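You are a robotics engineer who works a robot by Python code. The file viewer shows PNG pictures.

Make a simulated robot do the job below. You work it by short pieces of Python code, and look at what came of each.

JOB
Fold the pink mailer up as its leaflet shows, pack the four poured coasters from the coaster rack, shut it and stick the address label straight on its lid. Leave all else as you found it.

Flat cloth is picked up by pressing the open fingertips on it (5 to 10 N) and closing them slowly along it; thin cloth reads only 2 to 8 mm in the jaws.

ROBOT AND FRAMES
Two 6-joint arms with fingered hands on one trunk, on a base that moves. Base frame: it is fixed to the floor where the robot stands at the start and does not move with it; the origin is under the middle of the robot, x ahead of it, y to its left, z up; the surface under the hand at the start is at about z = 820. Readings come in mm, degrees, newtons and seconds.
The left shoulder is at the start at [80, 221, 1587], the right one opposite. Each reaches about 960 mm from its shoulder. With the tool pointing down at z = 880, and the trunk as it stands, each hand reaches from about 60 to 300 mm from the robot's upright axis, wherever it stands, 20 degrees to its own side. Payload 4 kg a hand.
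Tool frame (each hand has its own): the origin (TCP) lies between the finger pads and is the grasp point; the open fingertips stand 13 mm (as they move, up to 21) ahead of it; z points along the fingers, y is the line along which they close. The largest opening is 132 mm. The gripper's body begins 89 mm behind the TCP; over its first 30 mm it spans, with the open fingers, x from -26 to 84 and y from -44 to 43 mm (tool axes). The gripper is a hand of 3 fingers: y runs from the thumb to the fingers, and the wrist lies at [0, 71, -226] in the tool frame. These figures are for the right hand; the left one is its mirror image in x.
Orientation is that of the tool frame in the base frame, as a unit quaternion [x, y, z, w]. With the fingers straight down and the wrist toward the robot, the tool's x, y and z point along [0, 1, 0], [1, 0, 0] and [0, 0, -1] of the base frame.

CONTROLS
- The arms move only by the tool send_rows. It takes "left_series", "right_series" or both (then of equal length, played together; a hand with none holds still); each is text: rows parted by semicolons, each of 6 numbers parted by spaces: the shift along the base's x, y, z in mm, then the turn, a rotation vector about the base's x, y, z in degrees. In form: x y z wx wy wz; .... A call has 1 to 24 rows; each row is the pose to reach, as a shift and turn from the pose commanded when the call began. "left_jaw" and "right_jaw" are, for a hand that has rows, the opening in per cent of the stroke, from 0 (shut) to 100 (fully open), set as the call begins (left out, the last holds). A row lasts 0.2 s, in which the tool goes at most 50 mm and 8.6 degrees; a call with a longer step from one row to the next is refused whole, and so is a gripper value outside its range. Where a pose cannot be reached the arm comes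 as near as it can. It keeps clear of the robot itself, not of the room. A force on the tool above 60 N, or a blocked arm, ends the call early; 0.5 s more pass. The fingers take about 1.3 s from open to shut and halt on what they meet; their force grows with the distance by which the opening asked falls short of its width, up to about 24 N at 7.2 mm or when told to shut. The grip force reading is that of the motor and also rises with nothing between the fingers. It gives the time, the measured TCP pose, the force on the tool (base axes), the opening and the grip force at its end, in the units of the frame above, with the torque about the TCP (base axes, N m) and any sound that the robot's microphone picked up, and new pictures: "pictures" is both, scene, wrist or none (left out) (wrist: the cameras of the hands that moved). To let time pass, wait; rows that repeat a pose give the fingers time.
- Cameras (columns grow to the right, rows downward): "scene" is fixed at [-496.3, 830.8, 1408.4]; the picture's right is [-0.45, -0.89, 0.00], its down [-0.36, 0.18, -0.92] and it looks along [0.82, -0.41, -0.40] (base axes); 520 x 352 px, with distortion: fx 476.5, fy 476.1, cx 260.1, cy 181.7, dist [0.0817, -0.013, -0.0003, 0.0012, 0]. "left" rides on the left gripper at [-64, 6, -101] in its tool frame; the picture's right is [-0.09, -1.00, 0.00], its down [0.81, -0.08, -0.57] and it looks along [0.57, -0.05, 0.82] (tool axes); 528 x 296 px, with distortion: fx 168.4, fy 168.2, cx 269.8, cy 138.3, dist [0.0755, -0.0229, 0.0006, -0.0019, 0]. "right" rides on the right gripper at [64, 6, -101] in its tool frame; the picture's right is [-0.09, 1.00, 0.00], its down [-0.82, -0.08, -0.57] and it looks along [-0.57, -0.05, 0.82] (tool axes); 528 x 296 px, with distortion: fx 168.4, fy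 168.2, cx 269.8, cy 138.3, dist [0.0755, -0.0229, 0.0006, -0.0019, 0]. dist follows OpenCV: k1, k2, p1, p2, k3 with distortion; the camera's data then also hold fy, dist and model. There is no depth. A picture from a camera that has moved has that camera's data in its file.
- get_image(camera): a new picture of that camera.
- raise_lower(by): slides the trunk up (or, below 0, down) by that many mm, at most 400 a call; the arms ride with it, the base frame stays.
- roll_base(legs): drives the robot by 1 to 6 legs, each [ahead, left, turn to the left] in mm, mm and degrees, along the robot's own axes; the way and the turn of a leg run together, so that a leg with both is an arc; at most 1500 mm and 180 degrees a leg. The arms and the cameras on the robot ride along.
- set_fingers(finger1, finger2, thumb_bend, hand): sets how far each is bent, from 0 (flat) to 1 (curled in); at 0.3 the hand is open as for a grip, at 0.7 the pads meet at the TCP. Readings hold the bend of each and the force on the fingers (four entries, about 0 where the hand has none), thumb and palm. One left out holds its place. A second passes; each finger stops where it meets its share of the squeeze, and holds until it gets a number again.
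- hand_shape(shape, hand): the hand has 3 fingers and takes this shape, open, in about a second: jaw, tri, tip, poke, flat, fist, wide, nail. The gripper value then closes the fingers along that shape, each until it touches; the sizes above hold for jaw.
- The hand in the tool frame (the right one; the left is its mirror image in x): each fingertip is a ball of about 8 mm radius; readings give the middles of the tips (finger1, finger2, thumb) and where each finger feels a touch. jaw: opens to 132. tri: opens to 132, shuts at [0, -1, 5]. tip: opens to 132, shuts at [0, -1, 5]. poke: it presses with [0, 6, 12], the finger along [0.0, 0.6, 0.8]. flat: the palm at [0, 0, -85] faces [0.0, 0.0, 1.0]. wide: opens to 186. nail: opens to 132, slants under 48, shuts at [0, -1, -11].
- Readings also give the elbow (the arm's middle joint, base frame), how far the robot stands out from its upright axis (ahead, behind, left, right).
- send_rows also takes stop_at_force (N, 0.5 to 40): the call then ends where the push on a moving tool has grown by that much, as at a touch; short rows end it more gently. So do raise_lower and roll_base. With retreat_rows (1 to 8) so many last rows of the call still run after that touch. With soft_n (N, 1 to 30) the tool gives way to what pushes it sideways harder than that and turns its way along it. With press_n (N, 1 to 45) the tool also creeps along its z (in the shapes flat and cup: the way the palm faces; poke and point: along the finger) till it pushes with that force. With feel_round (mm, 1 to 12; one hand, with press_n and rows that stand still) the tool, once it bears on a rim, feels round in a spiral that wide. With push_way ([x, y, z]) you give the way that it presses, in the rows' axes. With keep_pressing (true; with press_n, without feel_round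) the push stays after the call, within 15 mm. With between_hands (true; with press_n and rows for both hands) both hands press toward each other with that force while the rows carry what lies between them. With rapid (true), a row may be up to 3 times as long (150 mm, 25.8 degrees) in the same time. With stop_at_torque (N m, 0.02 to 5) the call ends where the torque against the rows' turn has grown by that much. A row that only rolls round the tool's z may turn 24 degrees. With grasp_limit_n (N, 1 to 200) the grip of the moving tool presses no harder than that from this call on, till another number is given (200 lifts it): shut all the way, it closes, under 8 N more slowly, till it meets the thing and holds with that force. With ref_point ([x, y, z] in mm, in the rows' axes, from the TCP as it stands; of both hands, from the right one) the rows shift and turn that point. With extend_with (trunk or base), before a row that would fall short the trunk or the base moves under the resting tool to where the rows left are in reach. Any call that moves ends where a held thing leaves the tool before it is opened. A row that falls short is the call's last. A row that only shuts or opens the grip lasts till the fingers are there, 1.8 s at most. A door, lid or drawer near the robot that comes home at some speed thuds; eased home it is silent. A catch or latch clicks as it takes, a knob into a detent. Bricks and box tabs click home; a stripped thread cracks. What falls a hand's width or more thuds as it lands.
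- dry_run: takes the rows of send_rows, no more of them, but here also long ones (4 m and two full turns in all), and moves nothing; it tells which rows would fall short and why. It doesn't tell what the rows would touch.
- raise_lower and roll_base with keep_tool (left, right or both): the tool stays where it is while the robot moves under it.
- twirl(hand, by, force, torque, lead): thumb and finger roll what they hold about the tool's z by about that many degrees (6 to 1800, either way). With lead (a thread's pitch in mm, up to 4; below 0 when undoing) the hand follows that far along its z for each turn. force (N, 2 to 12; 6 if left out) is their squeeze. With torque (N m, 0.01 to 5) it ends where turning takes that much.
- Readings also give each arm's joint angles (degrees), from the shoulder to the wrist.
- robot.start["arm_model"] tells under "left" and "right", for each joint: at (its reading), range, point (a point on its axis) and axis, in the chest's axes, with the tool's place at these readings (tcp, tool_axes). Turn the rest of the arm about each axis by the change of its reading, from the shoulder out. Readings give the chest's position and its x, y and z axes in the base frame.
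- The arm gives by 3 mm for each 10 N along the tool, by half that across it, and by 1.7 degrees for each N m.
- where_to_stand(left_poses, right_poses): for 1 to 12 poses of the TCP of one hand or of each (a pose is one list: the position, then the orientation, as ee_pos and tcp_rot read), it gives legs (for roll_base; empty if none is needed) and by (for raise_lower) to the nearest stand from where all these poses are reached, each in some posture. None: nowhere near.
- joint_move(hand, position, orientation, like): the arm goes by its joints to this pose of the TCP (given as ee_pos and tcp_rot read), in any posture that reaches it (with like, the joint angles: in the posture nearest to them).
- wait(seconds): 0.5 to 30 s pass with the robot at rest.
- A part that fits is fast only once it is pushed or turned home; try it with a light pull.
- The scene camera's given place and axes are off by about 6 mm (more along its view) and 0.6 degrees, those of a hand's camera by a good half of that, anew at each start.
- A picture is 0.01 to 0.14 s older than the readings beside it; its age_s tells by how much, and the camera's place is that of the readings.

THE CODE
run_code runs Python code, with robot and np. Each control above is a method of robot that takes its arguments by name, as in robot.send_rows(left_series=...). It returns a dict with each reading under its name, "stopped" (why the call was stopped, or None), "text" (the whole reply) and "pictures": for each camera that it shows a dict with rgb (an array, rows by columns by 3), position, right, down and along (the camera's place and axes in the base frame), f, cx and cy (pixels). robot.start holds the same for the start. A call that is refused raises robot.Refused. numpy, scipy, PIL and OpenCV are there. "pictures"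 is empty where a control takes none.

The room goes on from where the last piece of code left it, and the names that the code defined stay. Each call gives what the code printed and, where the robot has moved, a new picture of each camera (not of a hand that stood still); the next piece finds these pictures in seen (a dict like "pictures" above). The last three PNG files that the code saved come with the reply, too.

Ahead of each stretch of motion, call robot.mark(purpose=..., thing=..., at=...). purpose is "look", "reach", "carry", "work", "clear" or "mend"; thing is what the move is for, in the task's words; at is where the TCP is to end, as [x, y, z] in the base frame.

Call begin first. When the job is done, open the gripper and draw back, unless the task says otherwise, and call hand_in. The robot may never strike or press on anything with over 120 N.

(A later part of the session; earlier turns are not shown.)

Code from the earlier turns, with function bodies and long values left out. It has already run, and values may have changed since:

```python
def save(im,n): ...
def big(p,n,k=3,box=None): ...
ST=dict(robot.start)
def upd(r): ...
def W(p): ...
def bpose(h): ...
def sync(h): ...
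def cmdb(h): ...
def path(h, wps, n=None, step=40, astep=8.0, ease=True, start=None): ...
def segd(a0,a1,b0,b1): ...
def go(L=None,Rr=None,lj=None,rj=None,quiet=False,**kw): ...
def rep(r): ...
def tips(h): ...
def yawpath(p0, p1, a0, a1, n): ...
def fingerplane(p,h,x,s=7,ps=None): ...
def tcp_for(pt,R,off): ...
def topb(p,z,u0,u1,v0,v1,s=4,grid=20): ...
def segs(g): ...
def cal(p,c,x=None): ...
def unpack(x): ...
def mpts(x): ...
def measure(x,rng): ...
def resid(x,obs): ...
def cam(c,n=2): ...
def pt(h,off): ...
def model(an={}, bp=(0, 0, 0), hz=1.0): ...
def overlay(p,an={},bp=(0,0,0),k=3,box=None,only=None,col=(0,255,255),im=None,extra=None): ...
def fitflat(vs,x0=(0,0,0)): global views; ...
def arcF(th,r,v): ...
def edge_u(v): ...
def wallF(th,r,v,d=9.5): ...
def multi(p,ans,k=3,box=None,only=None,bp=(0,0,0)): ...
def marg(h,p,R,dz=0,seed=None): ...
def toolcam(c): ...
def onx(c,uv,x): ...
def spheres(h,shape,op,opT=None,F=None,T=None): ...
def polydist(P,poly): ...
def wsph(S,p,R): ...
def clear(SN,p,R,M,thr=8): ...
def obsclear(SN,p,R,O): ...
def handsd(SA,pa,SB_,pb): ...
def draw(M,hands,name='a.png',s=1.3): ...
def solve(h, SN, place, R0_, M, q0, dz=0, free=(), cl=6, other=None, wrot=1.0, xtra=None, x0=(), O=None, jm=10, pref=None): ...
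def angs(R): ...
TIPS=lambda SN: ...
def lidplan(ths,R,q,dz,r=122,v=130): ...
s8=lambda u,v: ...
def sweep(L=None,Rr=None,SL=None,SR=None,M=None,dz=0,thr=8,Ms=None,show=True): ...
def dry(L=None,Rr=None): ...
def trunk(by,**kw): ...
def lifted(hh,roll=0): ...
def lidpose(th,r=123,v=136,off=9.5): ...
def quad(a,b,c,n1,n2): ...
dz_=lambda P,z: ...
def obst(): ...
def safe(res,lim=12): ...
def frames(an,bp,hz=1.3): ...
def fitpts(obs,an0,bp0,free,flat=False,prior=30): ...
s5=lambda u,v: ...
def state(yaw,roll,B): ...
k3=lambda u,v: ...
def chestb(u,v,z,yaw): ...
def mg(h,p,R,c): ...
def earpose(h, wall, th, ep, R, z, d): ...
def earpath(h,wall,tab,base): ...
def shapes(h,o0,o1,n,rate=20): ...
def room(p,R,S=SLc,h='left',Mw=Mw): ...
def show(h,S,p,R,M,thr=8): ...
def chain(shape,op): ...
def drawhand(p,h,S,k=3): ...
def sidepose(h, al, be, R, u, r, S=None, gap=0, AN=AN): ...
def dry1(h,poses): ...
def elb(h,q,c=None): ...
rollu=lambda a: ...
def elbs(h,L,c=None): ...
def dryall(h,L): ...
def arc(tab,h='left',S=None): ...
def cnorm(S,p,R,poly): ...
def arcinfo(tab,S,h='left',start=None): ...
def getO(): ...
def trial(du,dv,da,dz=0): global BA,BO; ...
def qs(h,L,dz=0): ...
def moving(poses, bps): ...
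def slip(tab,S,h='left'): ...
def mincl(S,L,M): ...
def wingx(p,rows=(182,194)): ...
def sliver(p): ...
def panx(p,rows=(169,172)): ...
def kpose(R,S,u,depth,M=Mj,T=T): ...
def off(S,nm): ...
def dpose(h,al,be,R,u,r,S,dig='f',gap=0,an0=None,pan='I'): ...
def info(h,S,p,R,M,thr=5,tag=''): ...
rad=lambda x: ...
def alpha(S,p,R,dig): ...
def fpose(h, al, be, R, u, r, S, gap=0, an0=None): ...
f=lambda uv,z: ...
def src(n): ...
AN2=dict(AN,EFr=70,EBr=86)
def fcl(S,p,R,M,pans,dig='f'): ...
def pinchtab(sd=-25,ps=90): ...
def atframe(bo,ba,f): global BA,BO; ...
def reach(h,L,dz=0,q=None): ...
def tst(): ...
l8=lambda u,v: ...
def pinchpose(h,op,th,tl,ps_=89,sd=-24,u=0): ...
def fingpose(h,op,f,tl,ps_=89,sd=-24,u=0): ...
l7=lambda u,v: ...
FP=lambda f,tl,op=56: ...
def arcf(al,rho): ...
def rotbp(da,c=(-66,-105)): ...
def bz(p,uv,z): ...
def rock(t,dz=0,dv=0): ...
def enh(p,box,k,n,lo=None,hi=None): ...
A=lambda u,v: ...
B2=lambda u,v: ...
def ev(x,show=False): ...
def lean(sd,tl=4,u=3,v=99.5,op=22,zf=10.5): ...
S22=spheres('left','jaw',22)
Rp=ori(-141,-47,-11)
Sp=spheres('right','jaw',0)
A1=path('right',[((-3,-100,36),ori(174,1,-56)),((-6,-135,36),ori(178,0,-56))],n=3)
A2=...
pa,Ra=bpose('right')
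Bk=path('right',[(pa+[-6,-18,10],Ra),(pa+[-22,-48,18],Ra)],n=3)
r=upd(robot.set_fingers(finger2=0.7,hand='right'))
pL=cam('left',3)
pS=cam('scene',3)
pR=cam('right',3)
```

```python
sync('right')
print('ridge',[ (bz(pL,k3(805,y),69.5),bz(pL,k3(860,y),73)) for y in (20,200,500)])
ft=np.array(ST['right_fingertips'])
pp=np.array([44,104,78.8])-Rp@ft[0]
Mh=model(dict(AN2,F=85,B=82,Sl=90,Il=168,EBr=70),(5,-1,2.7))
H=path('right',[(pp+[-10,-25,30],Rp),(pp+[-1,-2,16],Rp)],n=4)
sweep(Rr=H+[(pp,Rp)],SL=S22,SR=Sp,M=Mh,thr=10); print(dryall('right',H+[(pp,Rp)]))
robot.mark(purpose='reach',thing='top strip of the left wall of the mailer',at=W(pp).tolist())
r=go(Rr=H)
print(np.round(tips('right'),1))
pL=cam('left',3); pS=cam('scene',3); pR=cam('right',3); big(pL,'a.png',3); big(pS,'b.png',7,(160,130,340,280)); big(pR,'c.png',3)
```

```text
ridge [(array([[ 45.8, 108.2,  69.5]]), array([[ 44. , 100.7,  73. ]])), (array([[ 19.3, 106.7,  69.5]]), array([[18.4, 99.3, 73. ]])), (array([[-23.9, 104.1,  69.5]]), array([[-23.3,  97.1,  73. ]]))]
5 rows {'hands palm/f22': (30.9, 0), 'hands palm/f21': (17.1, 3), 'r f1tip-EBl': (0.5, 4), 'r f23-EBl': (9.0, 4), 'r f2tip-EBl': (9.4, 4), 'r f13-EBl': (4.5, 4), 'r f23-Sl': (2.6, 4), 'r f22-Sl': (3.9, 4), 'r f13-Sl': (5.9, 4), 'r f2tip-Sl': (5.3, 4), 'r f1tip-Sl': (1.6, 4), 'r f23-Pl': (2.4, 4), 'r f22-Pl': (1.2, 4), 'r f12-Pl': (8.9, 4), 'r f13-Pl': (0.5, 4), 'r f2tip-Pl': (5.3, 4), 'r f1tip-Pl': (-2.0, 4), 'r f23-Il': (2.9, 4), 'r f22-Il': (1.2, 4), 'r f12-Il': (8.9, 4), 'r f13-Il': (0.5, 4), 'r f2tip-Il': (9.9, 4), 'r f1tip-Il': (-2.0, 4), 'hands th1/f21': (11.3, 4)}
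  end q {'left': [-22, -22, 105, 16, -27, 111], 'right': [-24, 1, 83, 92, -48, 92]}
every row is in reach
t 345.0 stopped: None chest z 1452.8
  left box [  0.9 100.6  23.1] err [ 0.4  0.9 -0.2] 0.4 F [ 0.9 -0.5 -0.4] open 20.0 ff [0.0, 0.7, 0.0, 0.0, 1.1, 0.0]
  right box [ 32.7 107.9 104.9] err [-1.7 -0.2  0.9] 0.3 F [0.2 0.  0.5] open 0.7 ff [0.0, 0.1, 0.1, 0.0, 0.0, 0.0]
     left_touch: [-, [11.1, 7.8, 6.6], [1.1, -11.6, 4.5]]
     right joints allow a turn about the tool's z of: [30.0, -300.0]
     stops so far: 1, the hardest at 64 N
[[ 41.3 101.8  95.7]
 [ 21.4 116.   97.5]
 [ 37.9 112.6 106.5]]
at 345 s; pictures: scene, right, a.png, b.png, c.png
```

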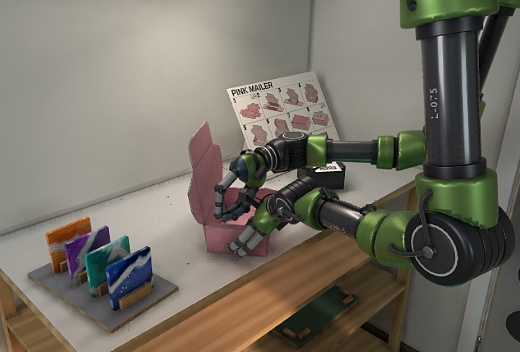

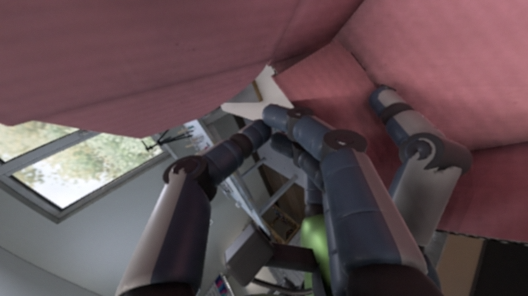

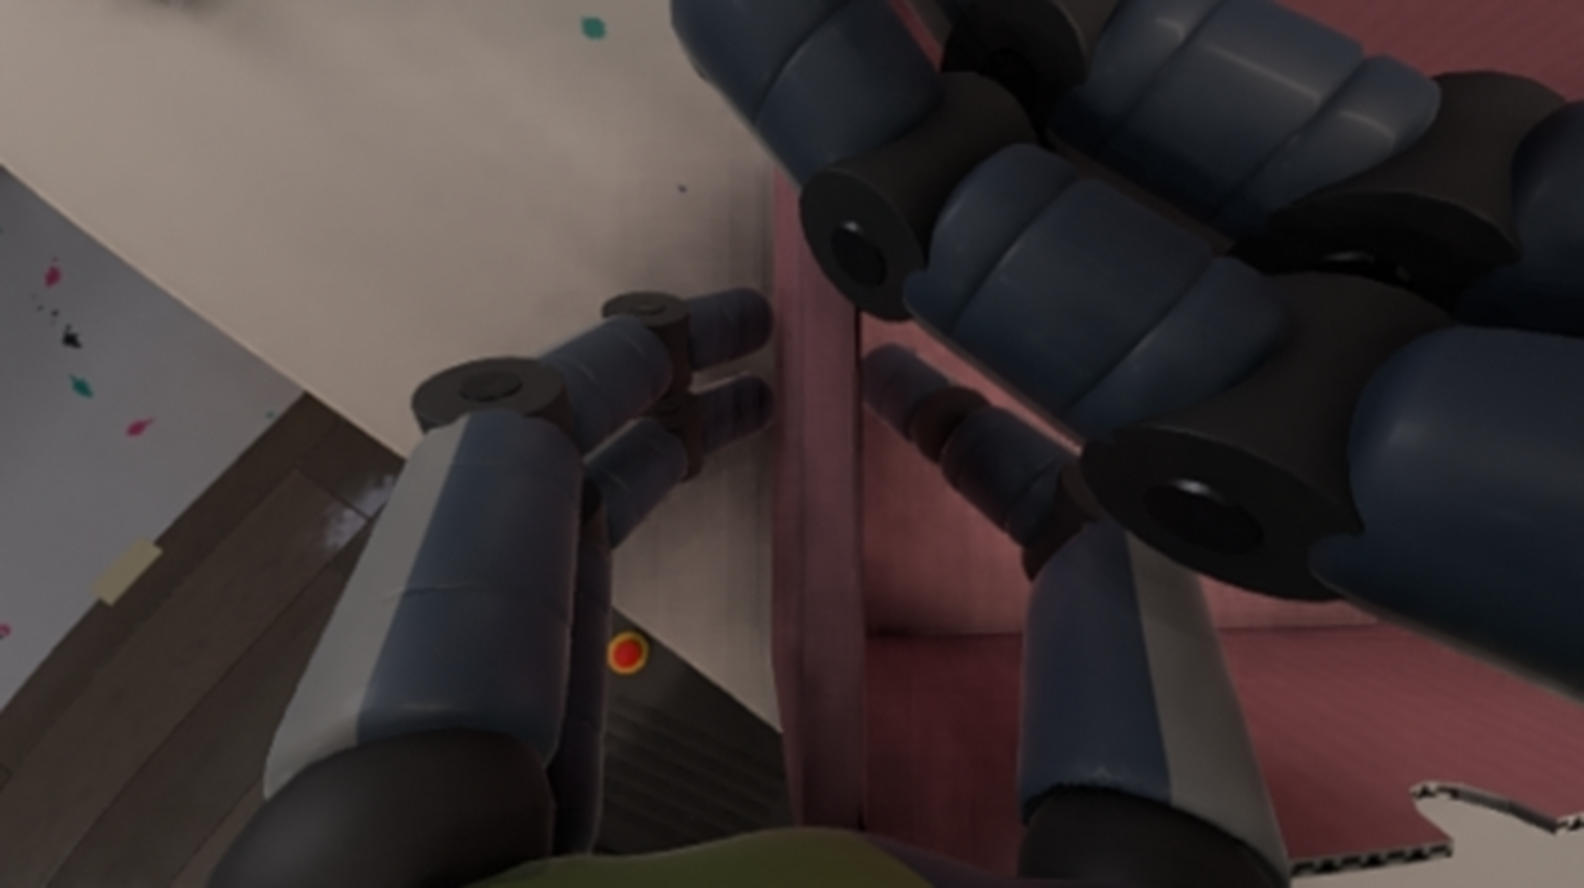

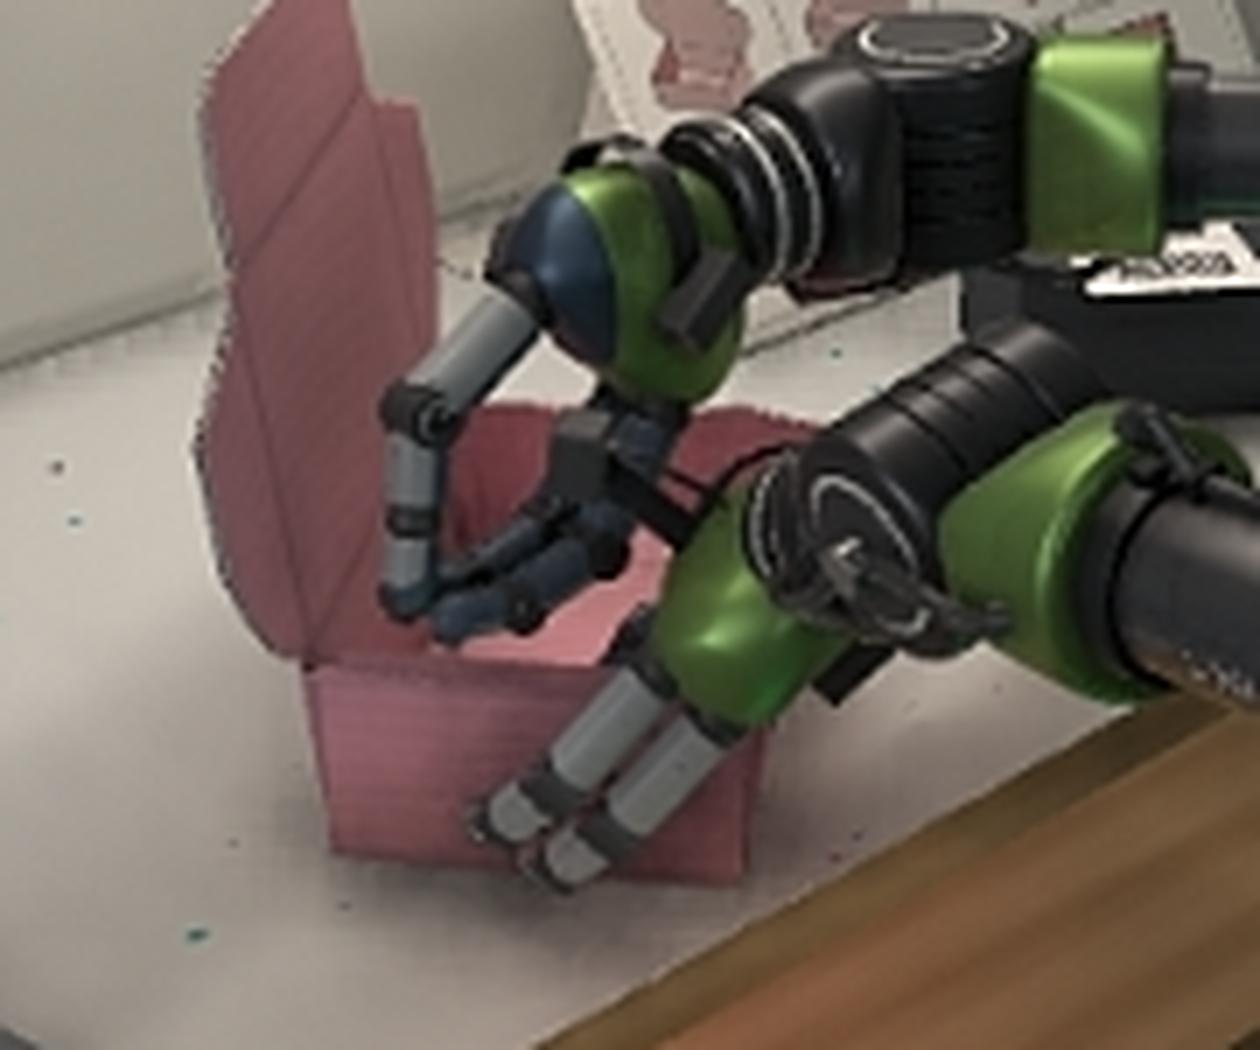

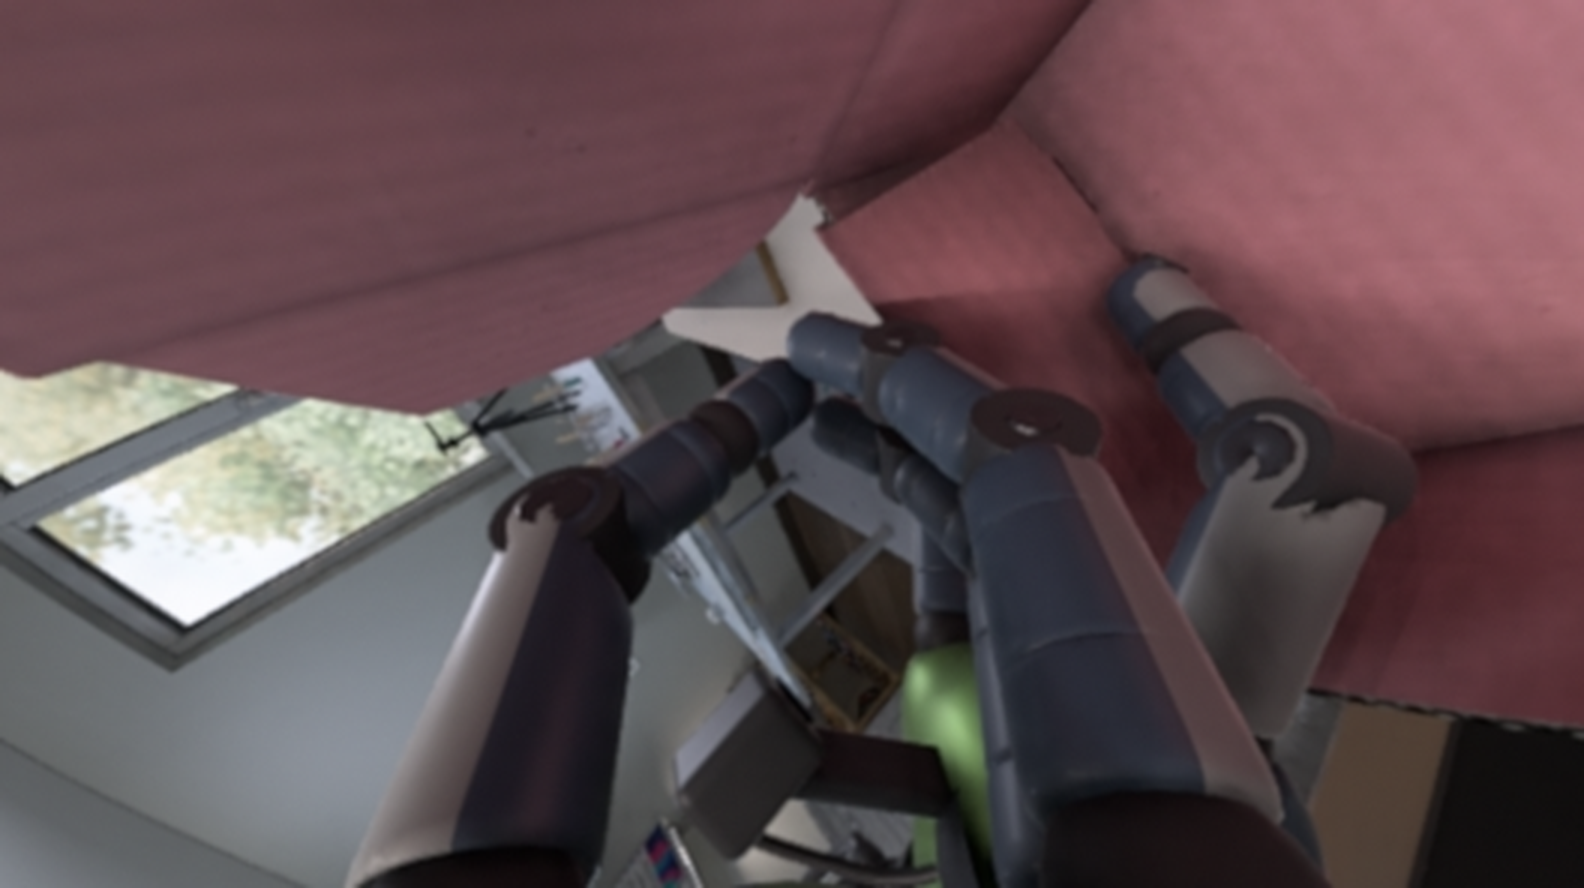

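```python
p0,_=cmdb('right')
D=[(p0+[0.5,1.5,-7],Rp)]+[(p0+[1,2.5,-z],Rp) for z in (11,14,17,20,23,25)]
robot.mark(purpose='work',thing='top strip of the left wall of the mailer',at=W(D[-1][0]).tolist())
r=go(Rr=D,stop_at_force=12)
print(np.round(tips('right'),1),np.round(tips('left'),1))
pL=cam('left',3); pS=cam('scene',3); pR=cam('right',3); big(pL,'a.png',3); big(pS,'b.png',7,(160,130,340,280)); big(pR,'c.png',3)
```

```text
t 346.9 stopped: stopped in row 7 (right hand): the force on the tool changed by as much as was asked; the commanded pose now lies on the row's line, as far along as the tool got chest z 1452.8
  left box [  0.6 101.   23. ] err [ 0.1  1.2 -0.3] 0.4 F [-0.7 -0.4  0.7] open 19.9 ff [0.0, 0.6, 0.1, 0.0, 0.9, 0.0]
  right box [ 35.9 108.6  93. ] err [0. 0. 0.] 0.0 F [ 2.1 -0.1  8.4] open 0.5 ff [0.1, 7.7, 0.0, 0.0, 0.0, 0.1]
     left_touch: [-, [11.0, 8.1, 6.2], [1.5, -12.4, 4.1]]
     right_touch: [-, [-12.1, 31.2, -2.7], -]
     right joints allow a turn about the tool's z of: [30.0, -300.0]
     stops so far: 1, the hardest at 64 N
     stopped in row 7 (right hand): the force on the tool changed by as much as was asked; the commanded pose now lies on the row's line, as far along as the tool got
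[[ 44.8 102.4  84.3]
 [ 24.6 116.6  83.6]
 [ 41.1 113.2  94.6]] [[ 13.9 117.6  26.2]
 [ -4.9 115.5   9.9]
 [  2.7  81.2  21.2]]
at 347 s; pictures: scene, right, a.png, b.png, c.png
```

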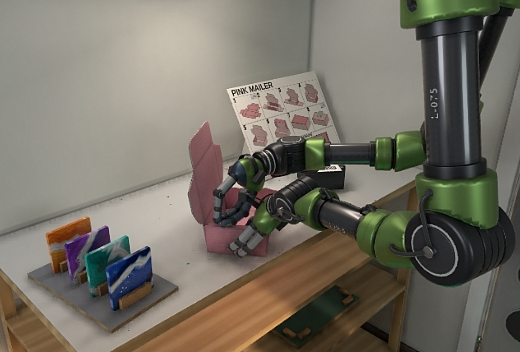

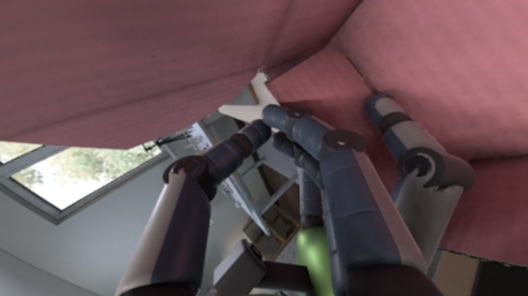

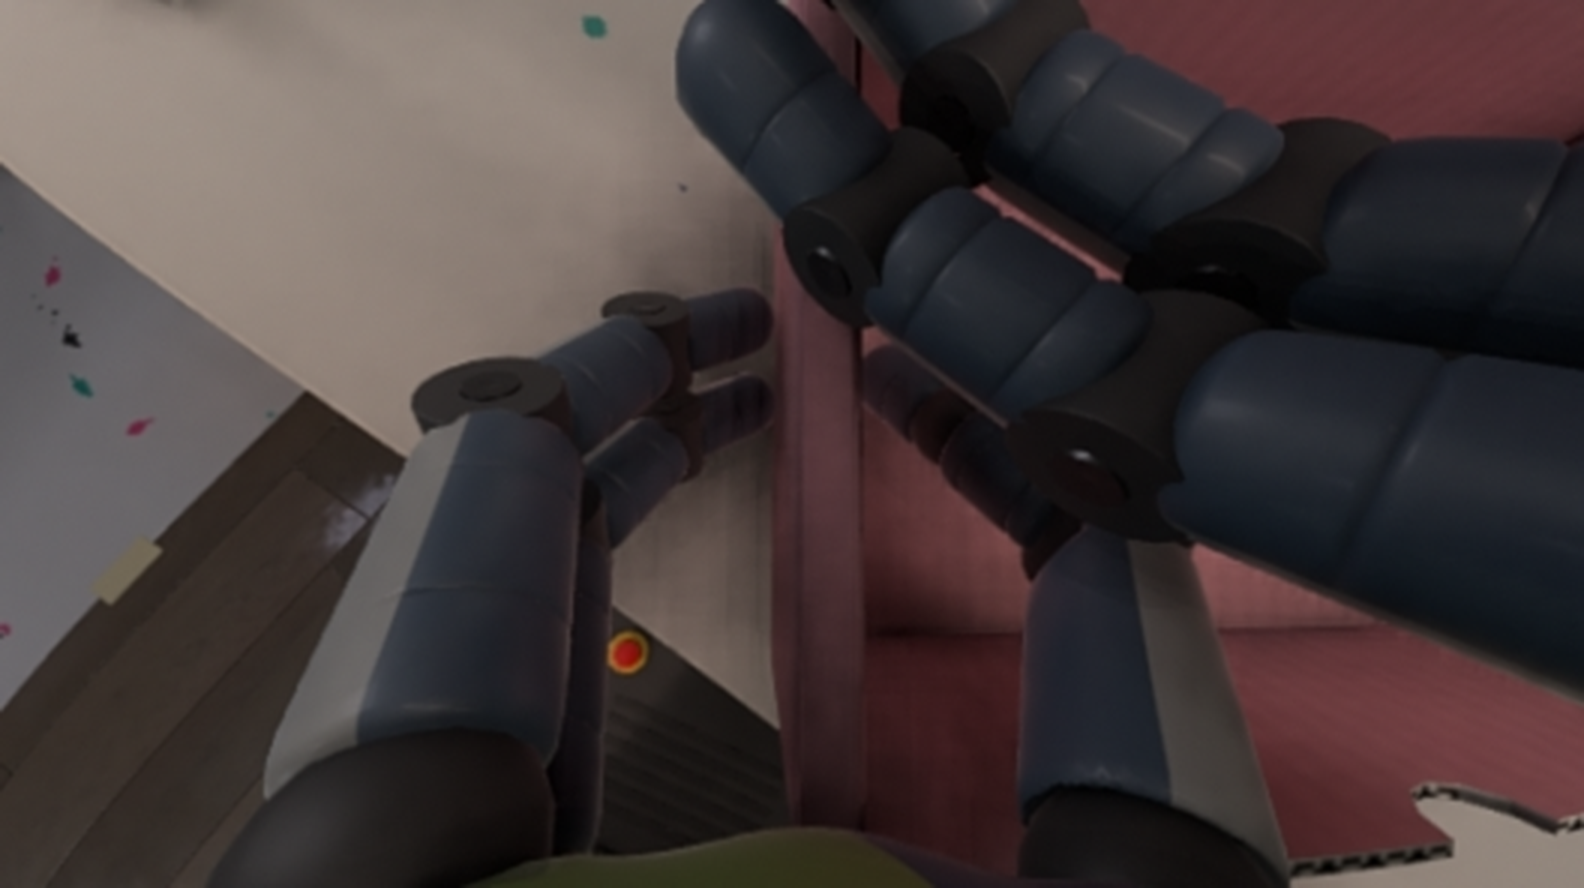

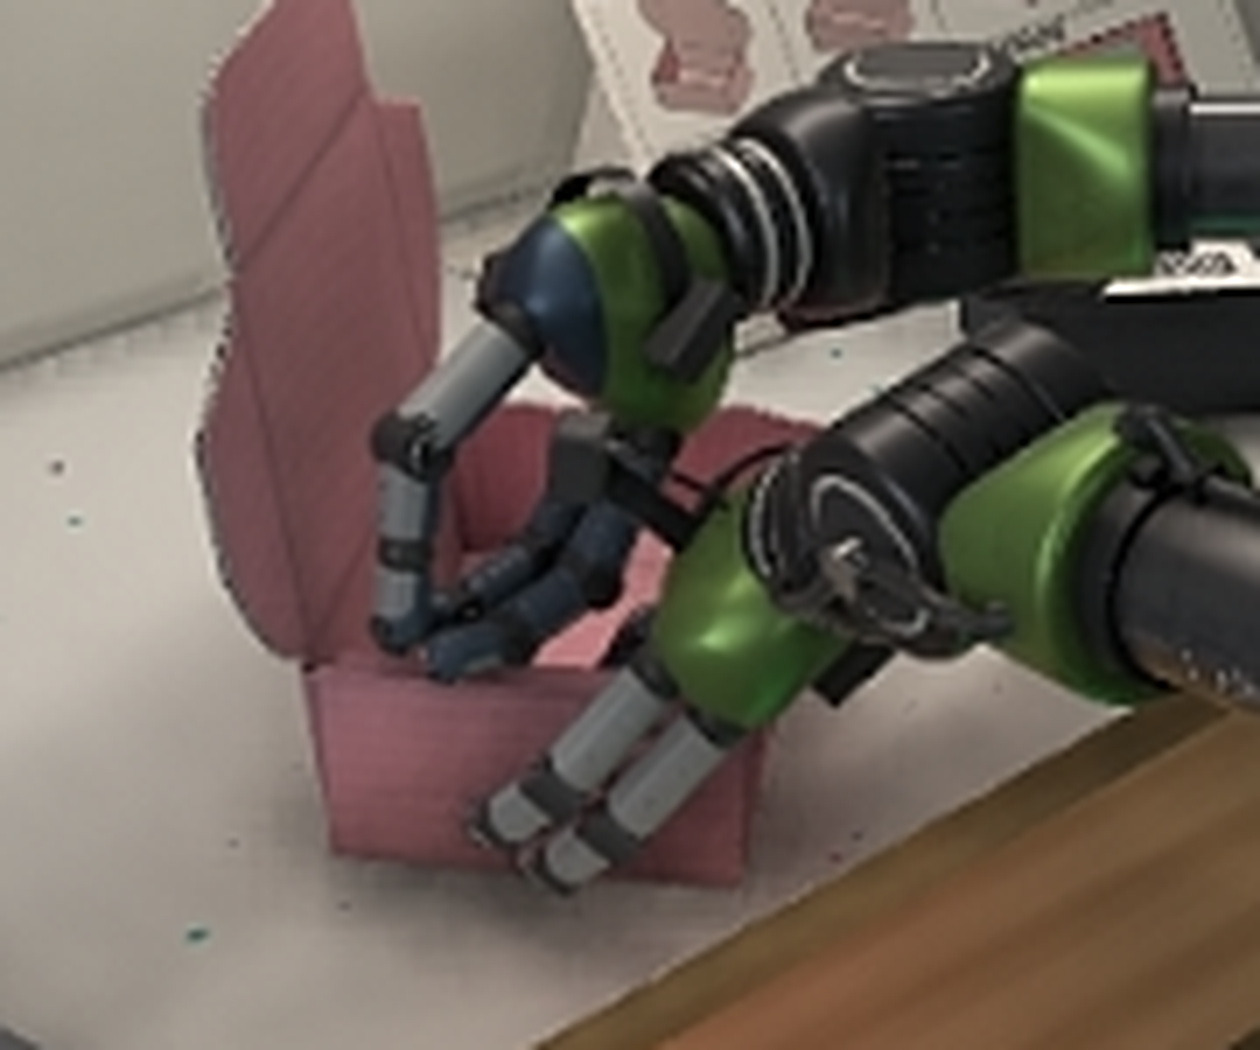

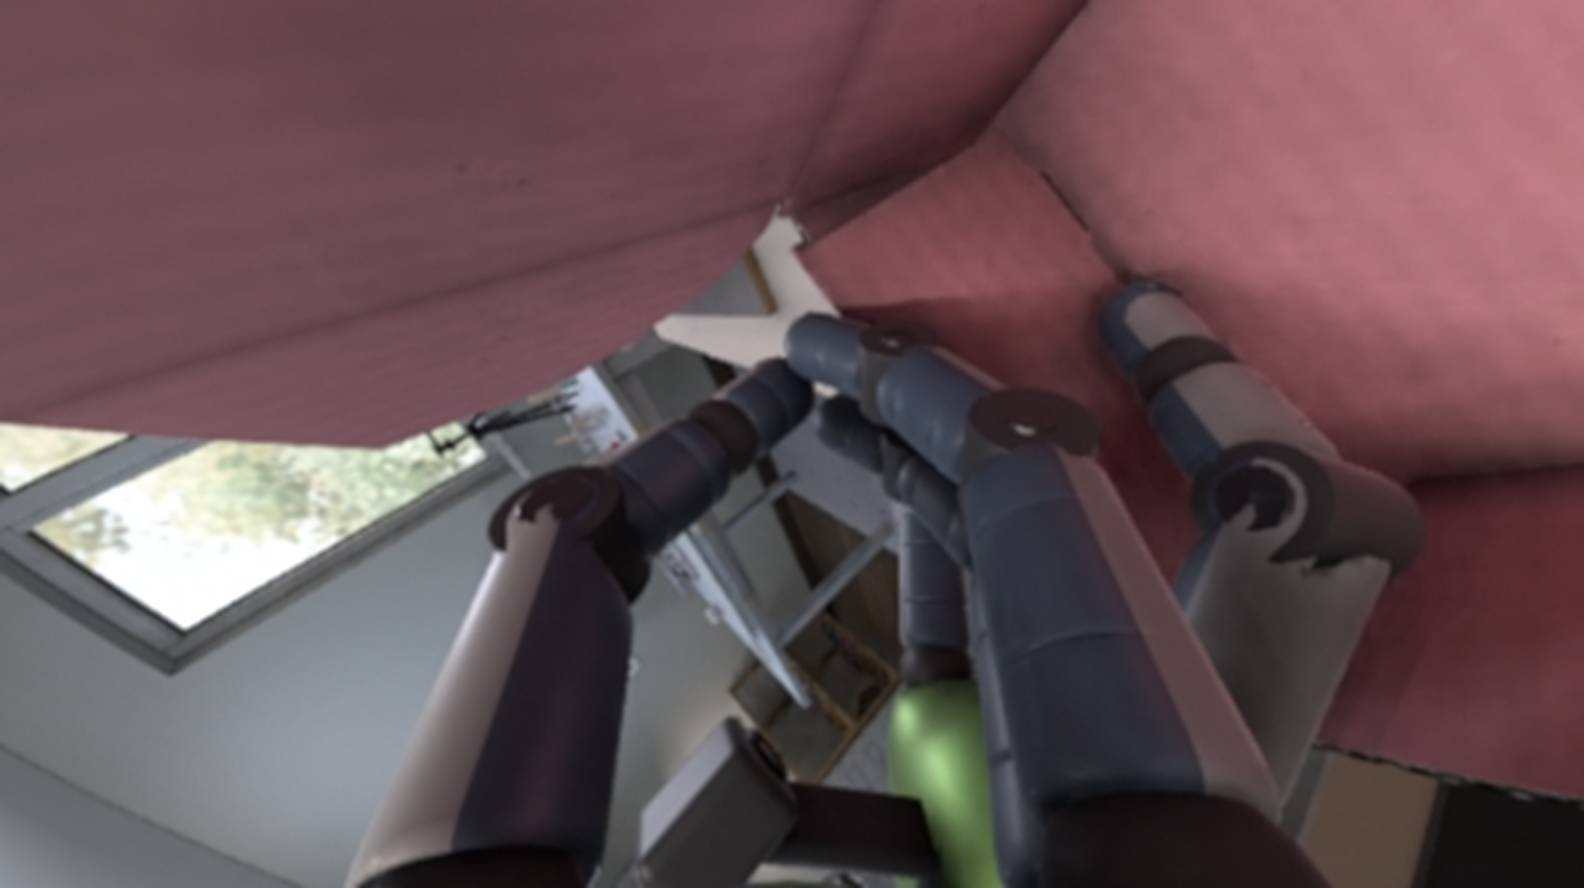

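```python
pr,Rr_=bpose('right'); print(pr+Rr_@np.array([-12.1,31.2,-2.7]))
sync('left'); pl,Rl=cmdb('left')
robot.mark(purpose='work',thing='left inner wall of the mailer',at=W(pl).tolist())
r=go(L=[(pl+[0,0.5,0],Rl)]*5,lj=0,grasp_limit_n=200)
t_=tips('left'); print(np.round(t_,1),(t_[0,1]+t_[1,1])/2-t_[2,1]); print(np.round(tips('right'),1))
pL=cam('left',3); pS=cam('scene',3); pR=cam('right',3); big(pL,'a.png',3); big(pS,'b.png',7,(160,130,340,280)); big(pR,'c.png',8,(230,20,400,130))
```

```text
[  9.3174553  101.842878    73.60939261]
t 348.8 stopped: None chest z 1452.9
  left box [  0.5 101.2  21. ] err [-0.  -0.3 -2. ] 0.3 F [-0.   2.5  0.7] open 13.9 ff [8.4, 9.6, 0.0, 0.0, 15.6, 0.1]
  right box [ 33.2 108.3  91.3] err [-2.7 -0.3 -1.7] 0.5 F [-0.7 -1.3  5.4] open 0.5 ff [0.1, 5.9, 0.1, 0.0, 0.1, 0.1]
     left_mean force: [-1.17, 2.29, 0.39]
     left_touch: [[-12.1, 5.6, 4.2], [10.3, 4.0, 4.7], [0.3, -5.1, 0.0]]
     right_mean force: [0.45, -1.33, 4.9]
     right_touch: [-, [-11.2, 29.6, -2.5], -]
     left joints allow a turn about the tool's z of: [320.0, -10.0]
     stops so far: 1, the hardest at 64 N
[[ 11.8 112.3  25.4]
 [ -5.7 109.8   8.7]
 [  1.6  91.   20.9]] 20.1209715764019
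[[ 42.1 102.   82.6]
 [ 22.2 115.5  83.8]
 [ 38.4 113.   92.8]]
at 349 s; pictures: scene, left, a.png, b.png, c.png
```

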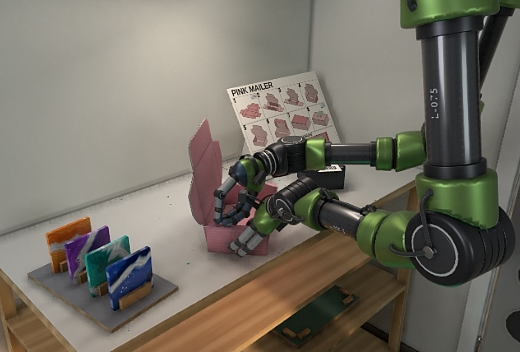

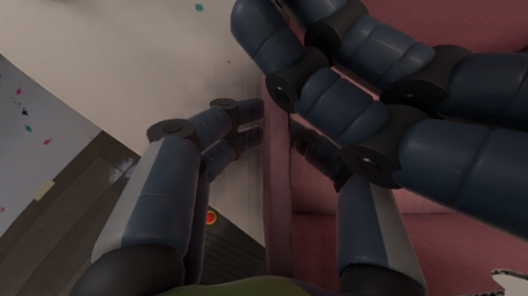

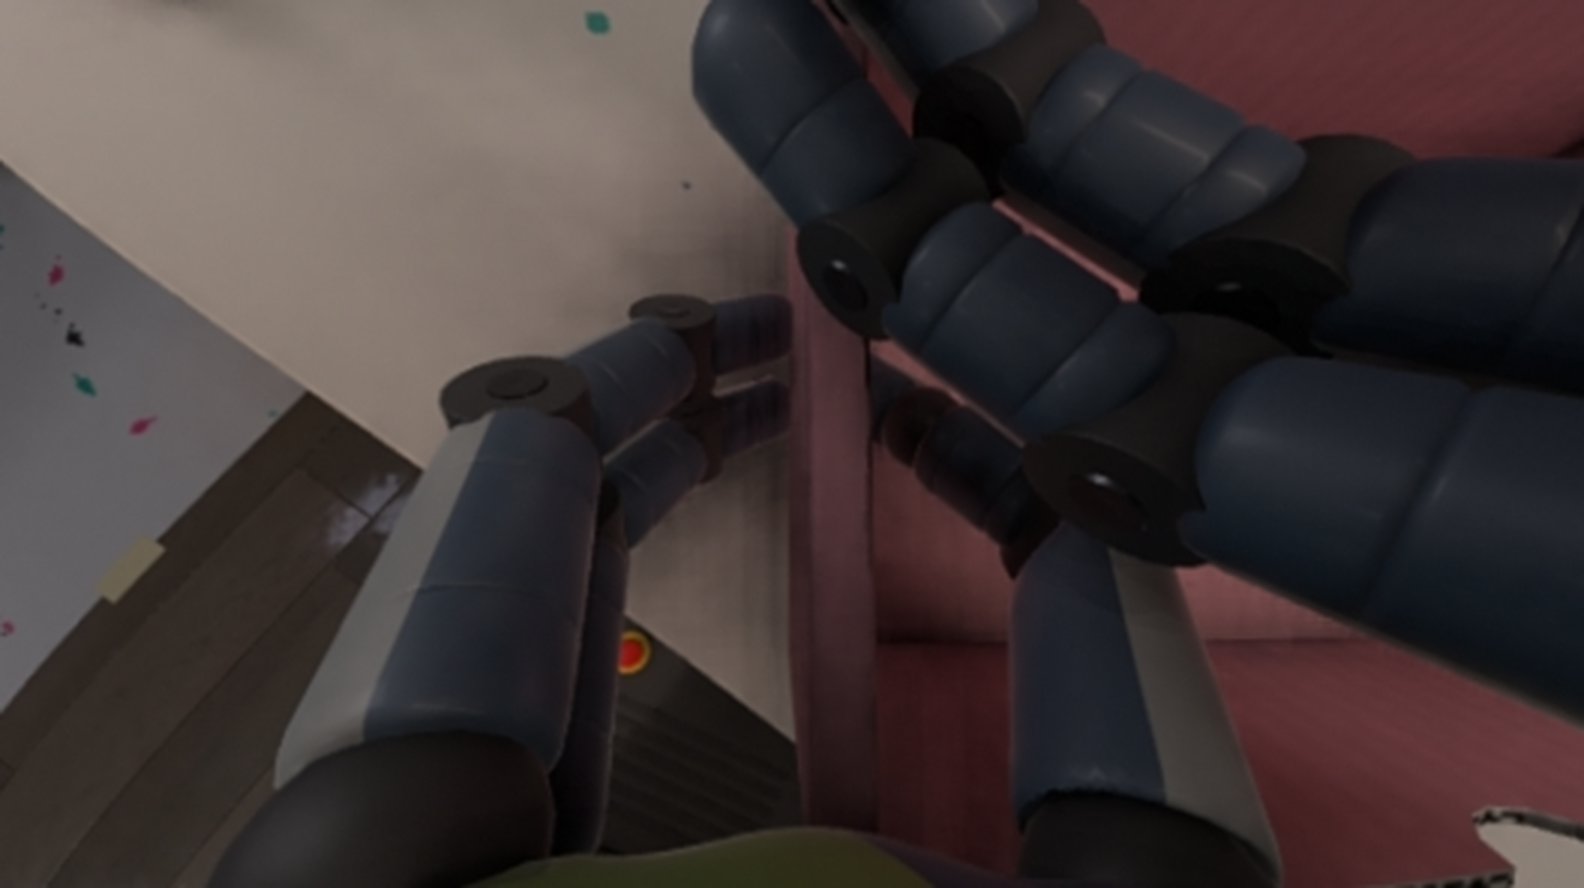

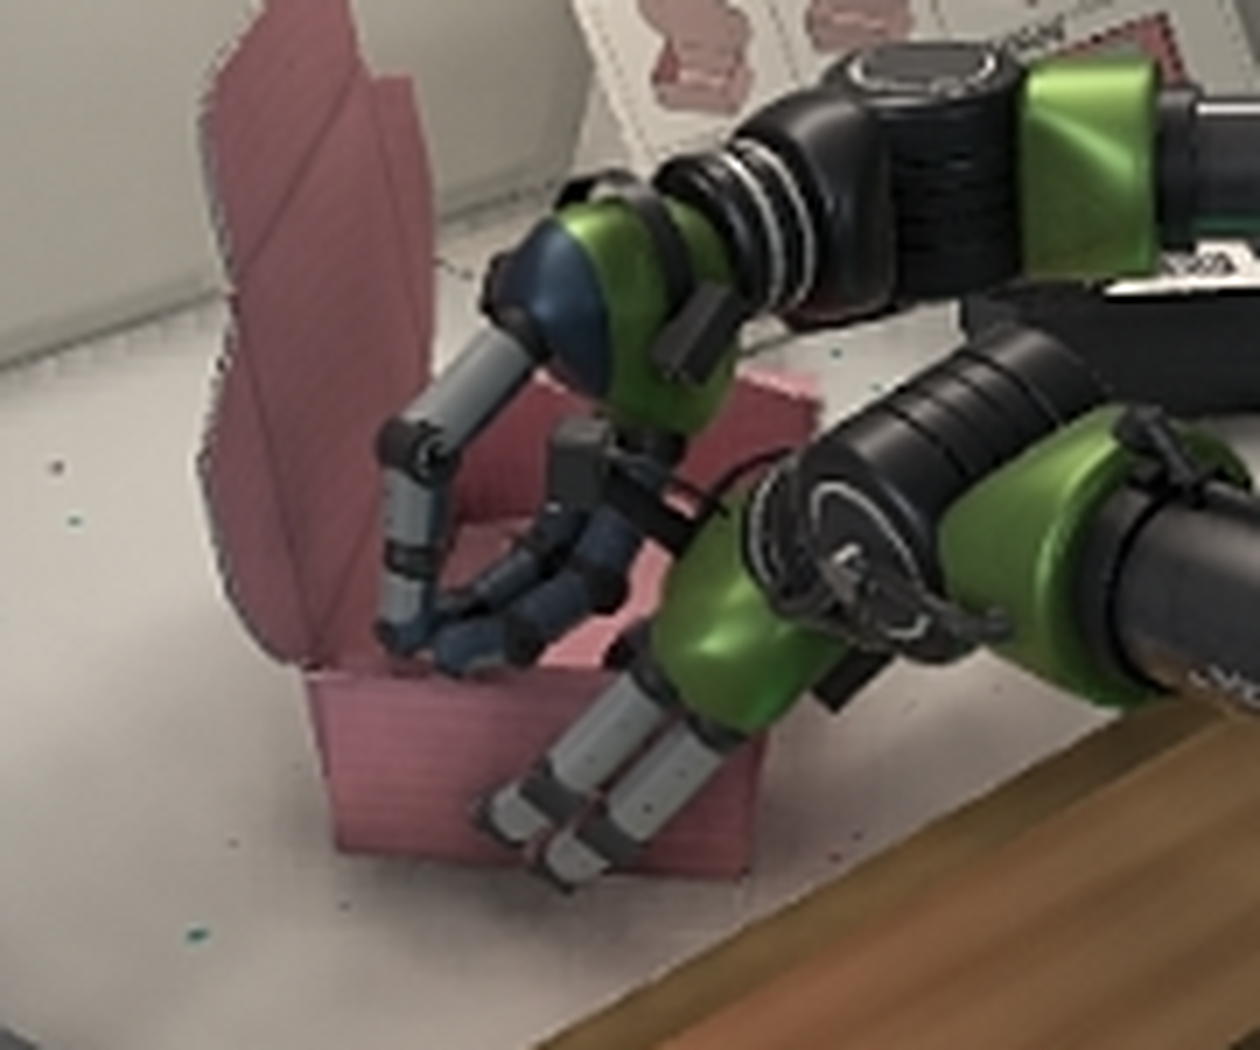

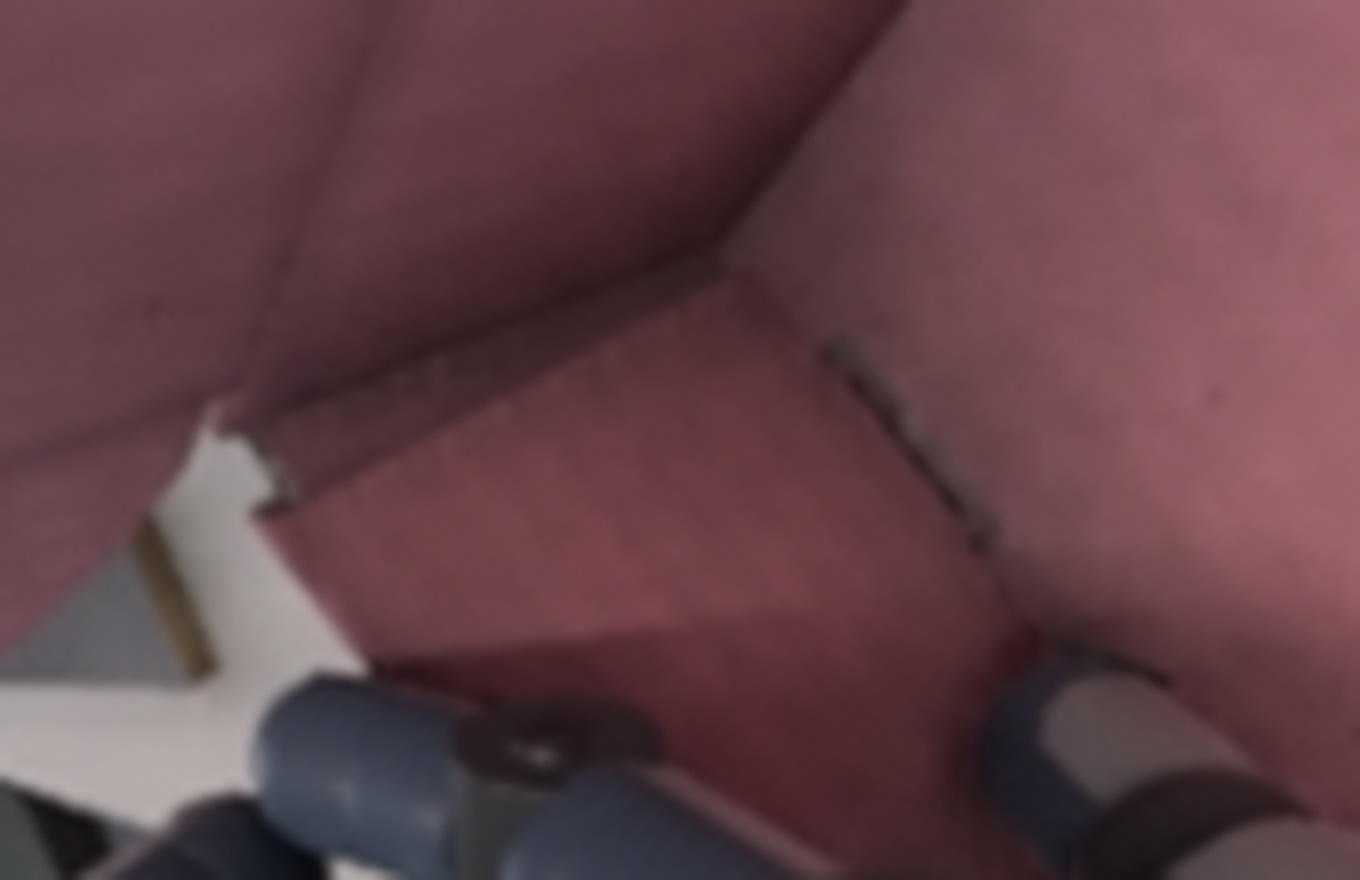

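```python
print(ST['left_bend'],ST['left_fingertips'])
b3=ST['left_bend'][2]
r=upd(robot.set_fingers(thumb_bend=b3-0.012,hand='left')); rep(r)
t_=tips('left'); print(np.round(t_,1),(t_[0,1]+t_[1,1])/2-t_[2,1],ST['left_bend'])
pR=cam('right',3); big(pR,'c.png',8,(230,20,400,130))
```

```text
[0.69, 0.69, 0.66] [[-11.9, 10.9, 3.2], [12.3, 9.4, 4.9], [-0.4, -10.2, 1.4]]
t 350.2 stopped: None chest z 1452.9
  left box [  0.5 100.7  22.5] err [-0.  -0.8 -0.5] 0.2 F [-0.   1.   0.1] open 18.5 ff [1.4, 1.3, 0.1, 0.0, 1.2, 0.1]
  right box [ 33.  109.1  92.1] err [-2.9  0.5 -0.9] 0.5 F [-1.2 -1.2  5. ] open 0.5 ff [0.1, 4.6, 0.0, 0.0, 0.0, 0.0]
     left_mean force: [-1.55, 0.71, 0.02]
     left_touch: [[-11.6, 6.5, 5.5], [11.4, 4.8, 5.0], [2.1, -10.8, 2.0]]
     right_mean force: [1.1, -1.17, 5.19]
     right_touch: [-, [-12.1, 28.2, -2.0], -]
     stops so far: 1, the hardest at 64 N
[[ 12.4 112.6  27. ]
 [ -5.6 110.9  10.1]
 [  1.   81.3  23.3]] 30.463144559543593 [0.68, 0.68, 0.61]
at 350 s; pictures: scene, left, c.png
```

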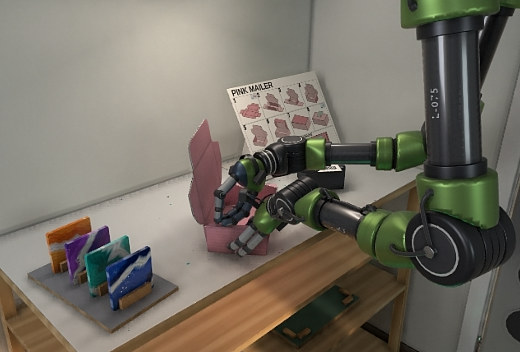

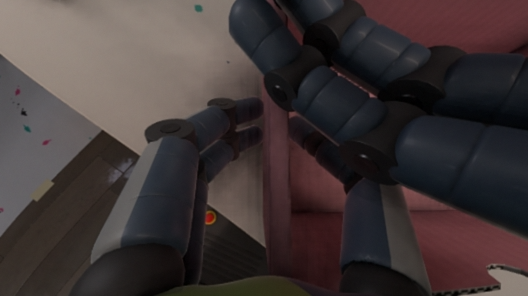

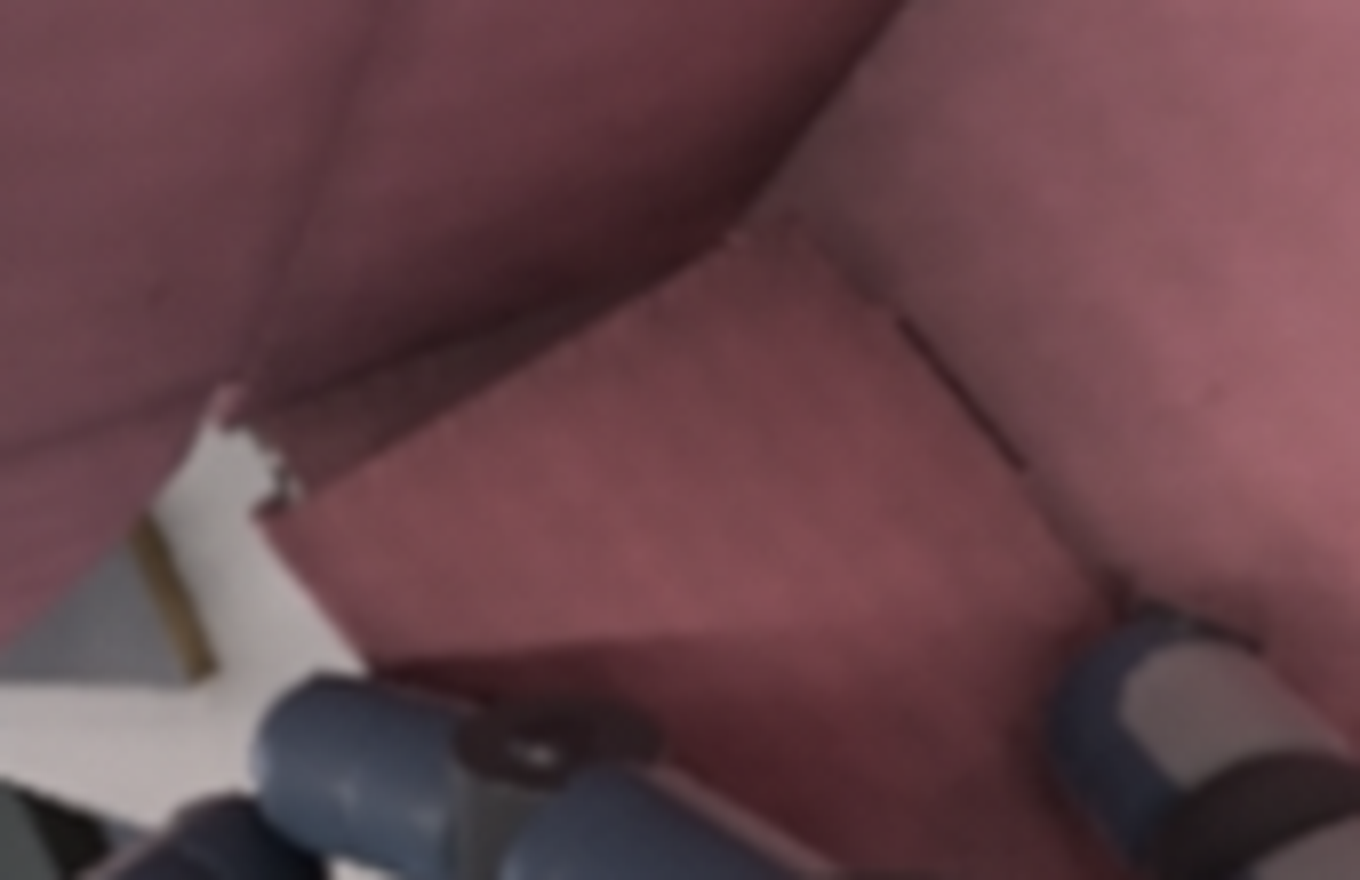

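```python
p0,Rq=cmdb('right')
D=[(p0+[0.5*i,0,-2*i],Rq) for i in range(1,6)]
robot.mark(purpose='work',thing='top strip of the left wall of the mailer',at=W(D[-1][0]).tolist())
r=go(Rr=D,stop_at_force=15)
pr,Rr_=bpose('right'); print(np.round(tips('right'),1),np.round(tips('left'),1), r['right_touch'], [np.round(pr+Rr_@np.array(t),1) for t in r['right_touch'] if t is not None and not isinstance(t,str)])
pL=cam('left',3); pS=cam('scene',3); pR=cam('right',3); big(pL,'a.png',3); big(pS,'b.png',7,(160,130,340,280)); big(pR,'c.png',8,(230,20,400,130))
```

```text
t 351.9 stopped: None chest z 1453.3
  left box [ -0.7 101.1  23.3] err [-1.2 -0.4  0.3] 0.2 F [ 1.6  2.3 -0.8] open 19.2 ff [2.1, 1.4, 0.1, 0.0, 0.7, 0.1]
  right box [ 34.  107.6  86.5] err [-4.4 -1.   3.5] 0.5 F [-1.6 -1.  13.5] open 0.4 ff [1.9, 13.4, 0.0, 0.0, 0.0, 0.0]
     left_touch: [[-12.3, 7.1, 3.6], [10.8, 5.1, 4.6], [2.0, -11.1, 1.9]]
     right_touch: [[5.8, 0.7, 8.8], [-10.9, 16.9, 0.4], -]
     right joints allow a turn about the tool's z of: [30.0, -300.0]
     stops so far: 1, the hardest at 64 N
[[ 43.  101.3  79. ]
 [ 25.1 117.   83.8]
 [ 39.7 113.8  88.5]] [[ 12.  115.6  27.9]
 [ -6.6 112.1  10.9]
 [ -0.2  81.7  24.1]] [[5.8, 0.7, 8.8], [-10.9, 16.9, 0.4], None] [array([ 41.6, 108.6,  79.3]), array([ 17.2, 107.9,  75.4])]
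at 352 s; pictures: scene, right, a.png, b.png, c.png
```

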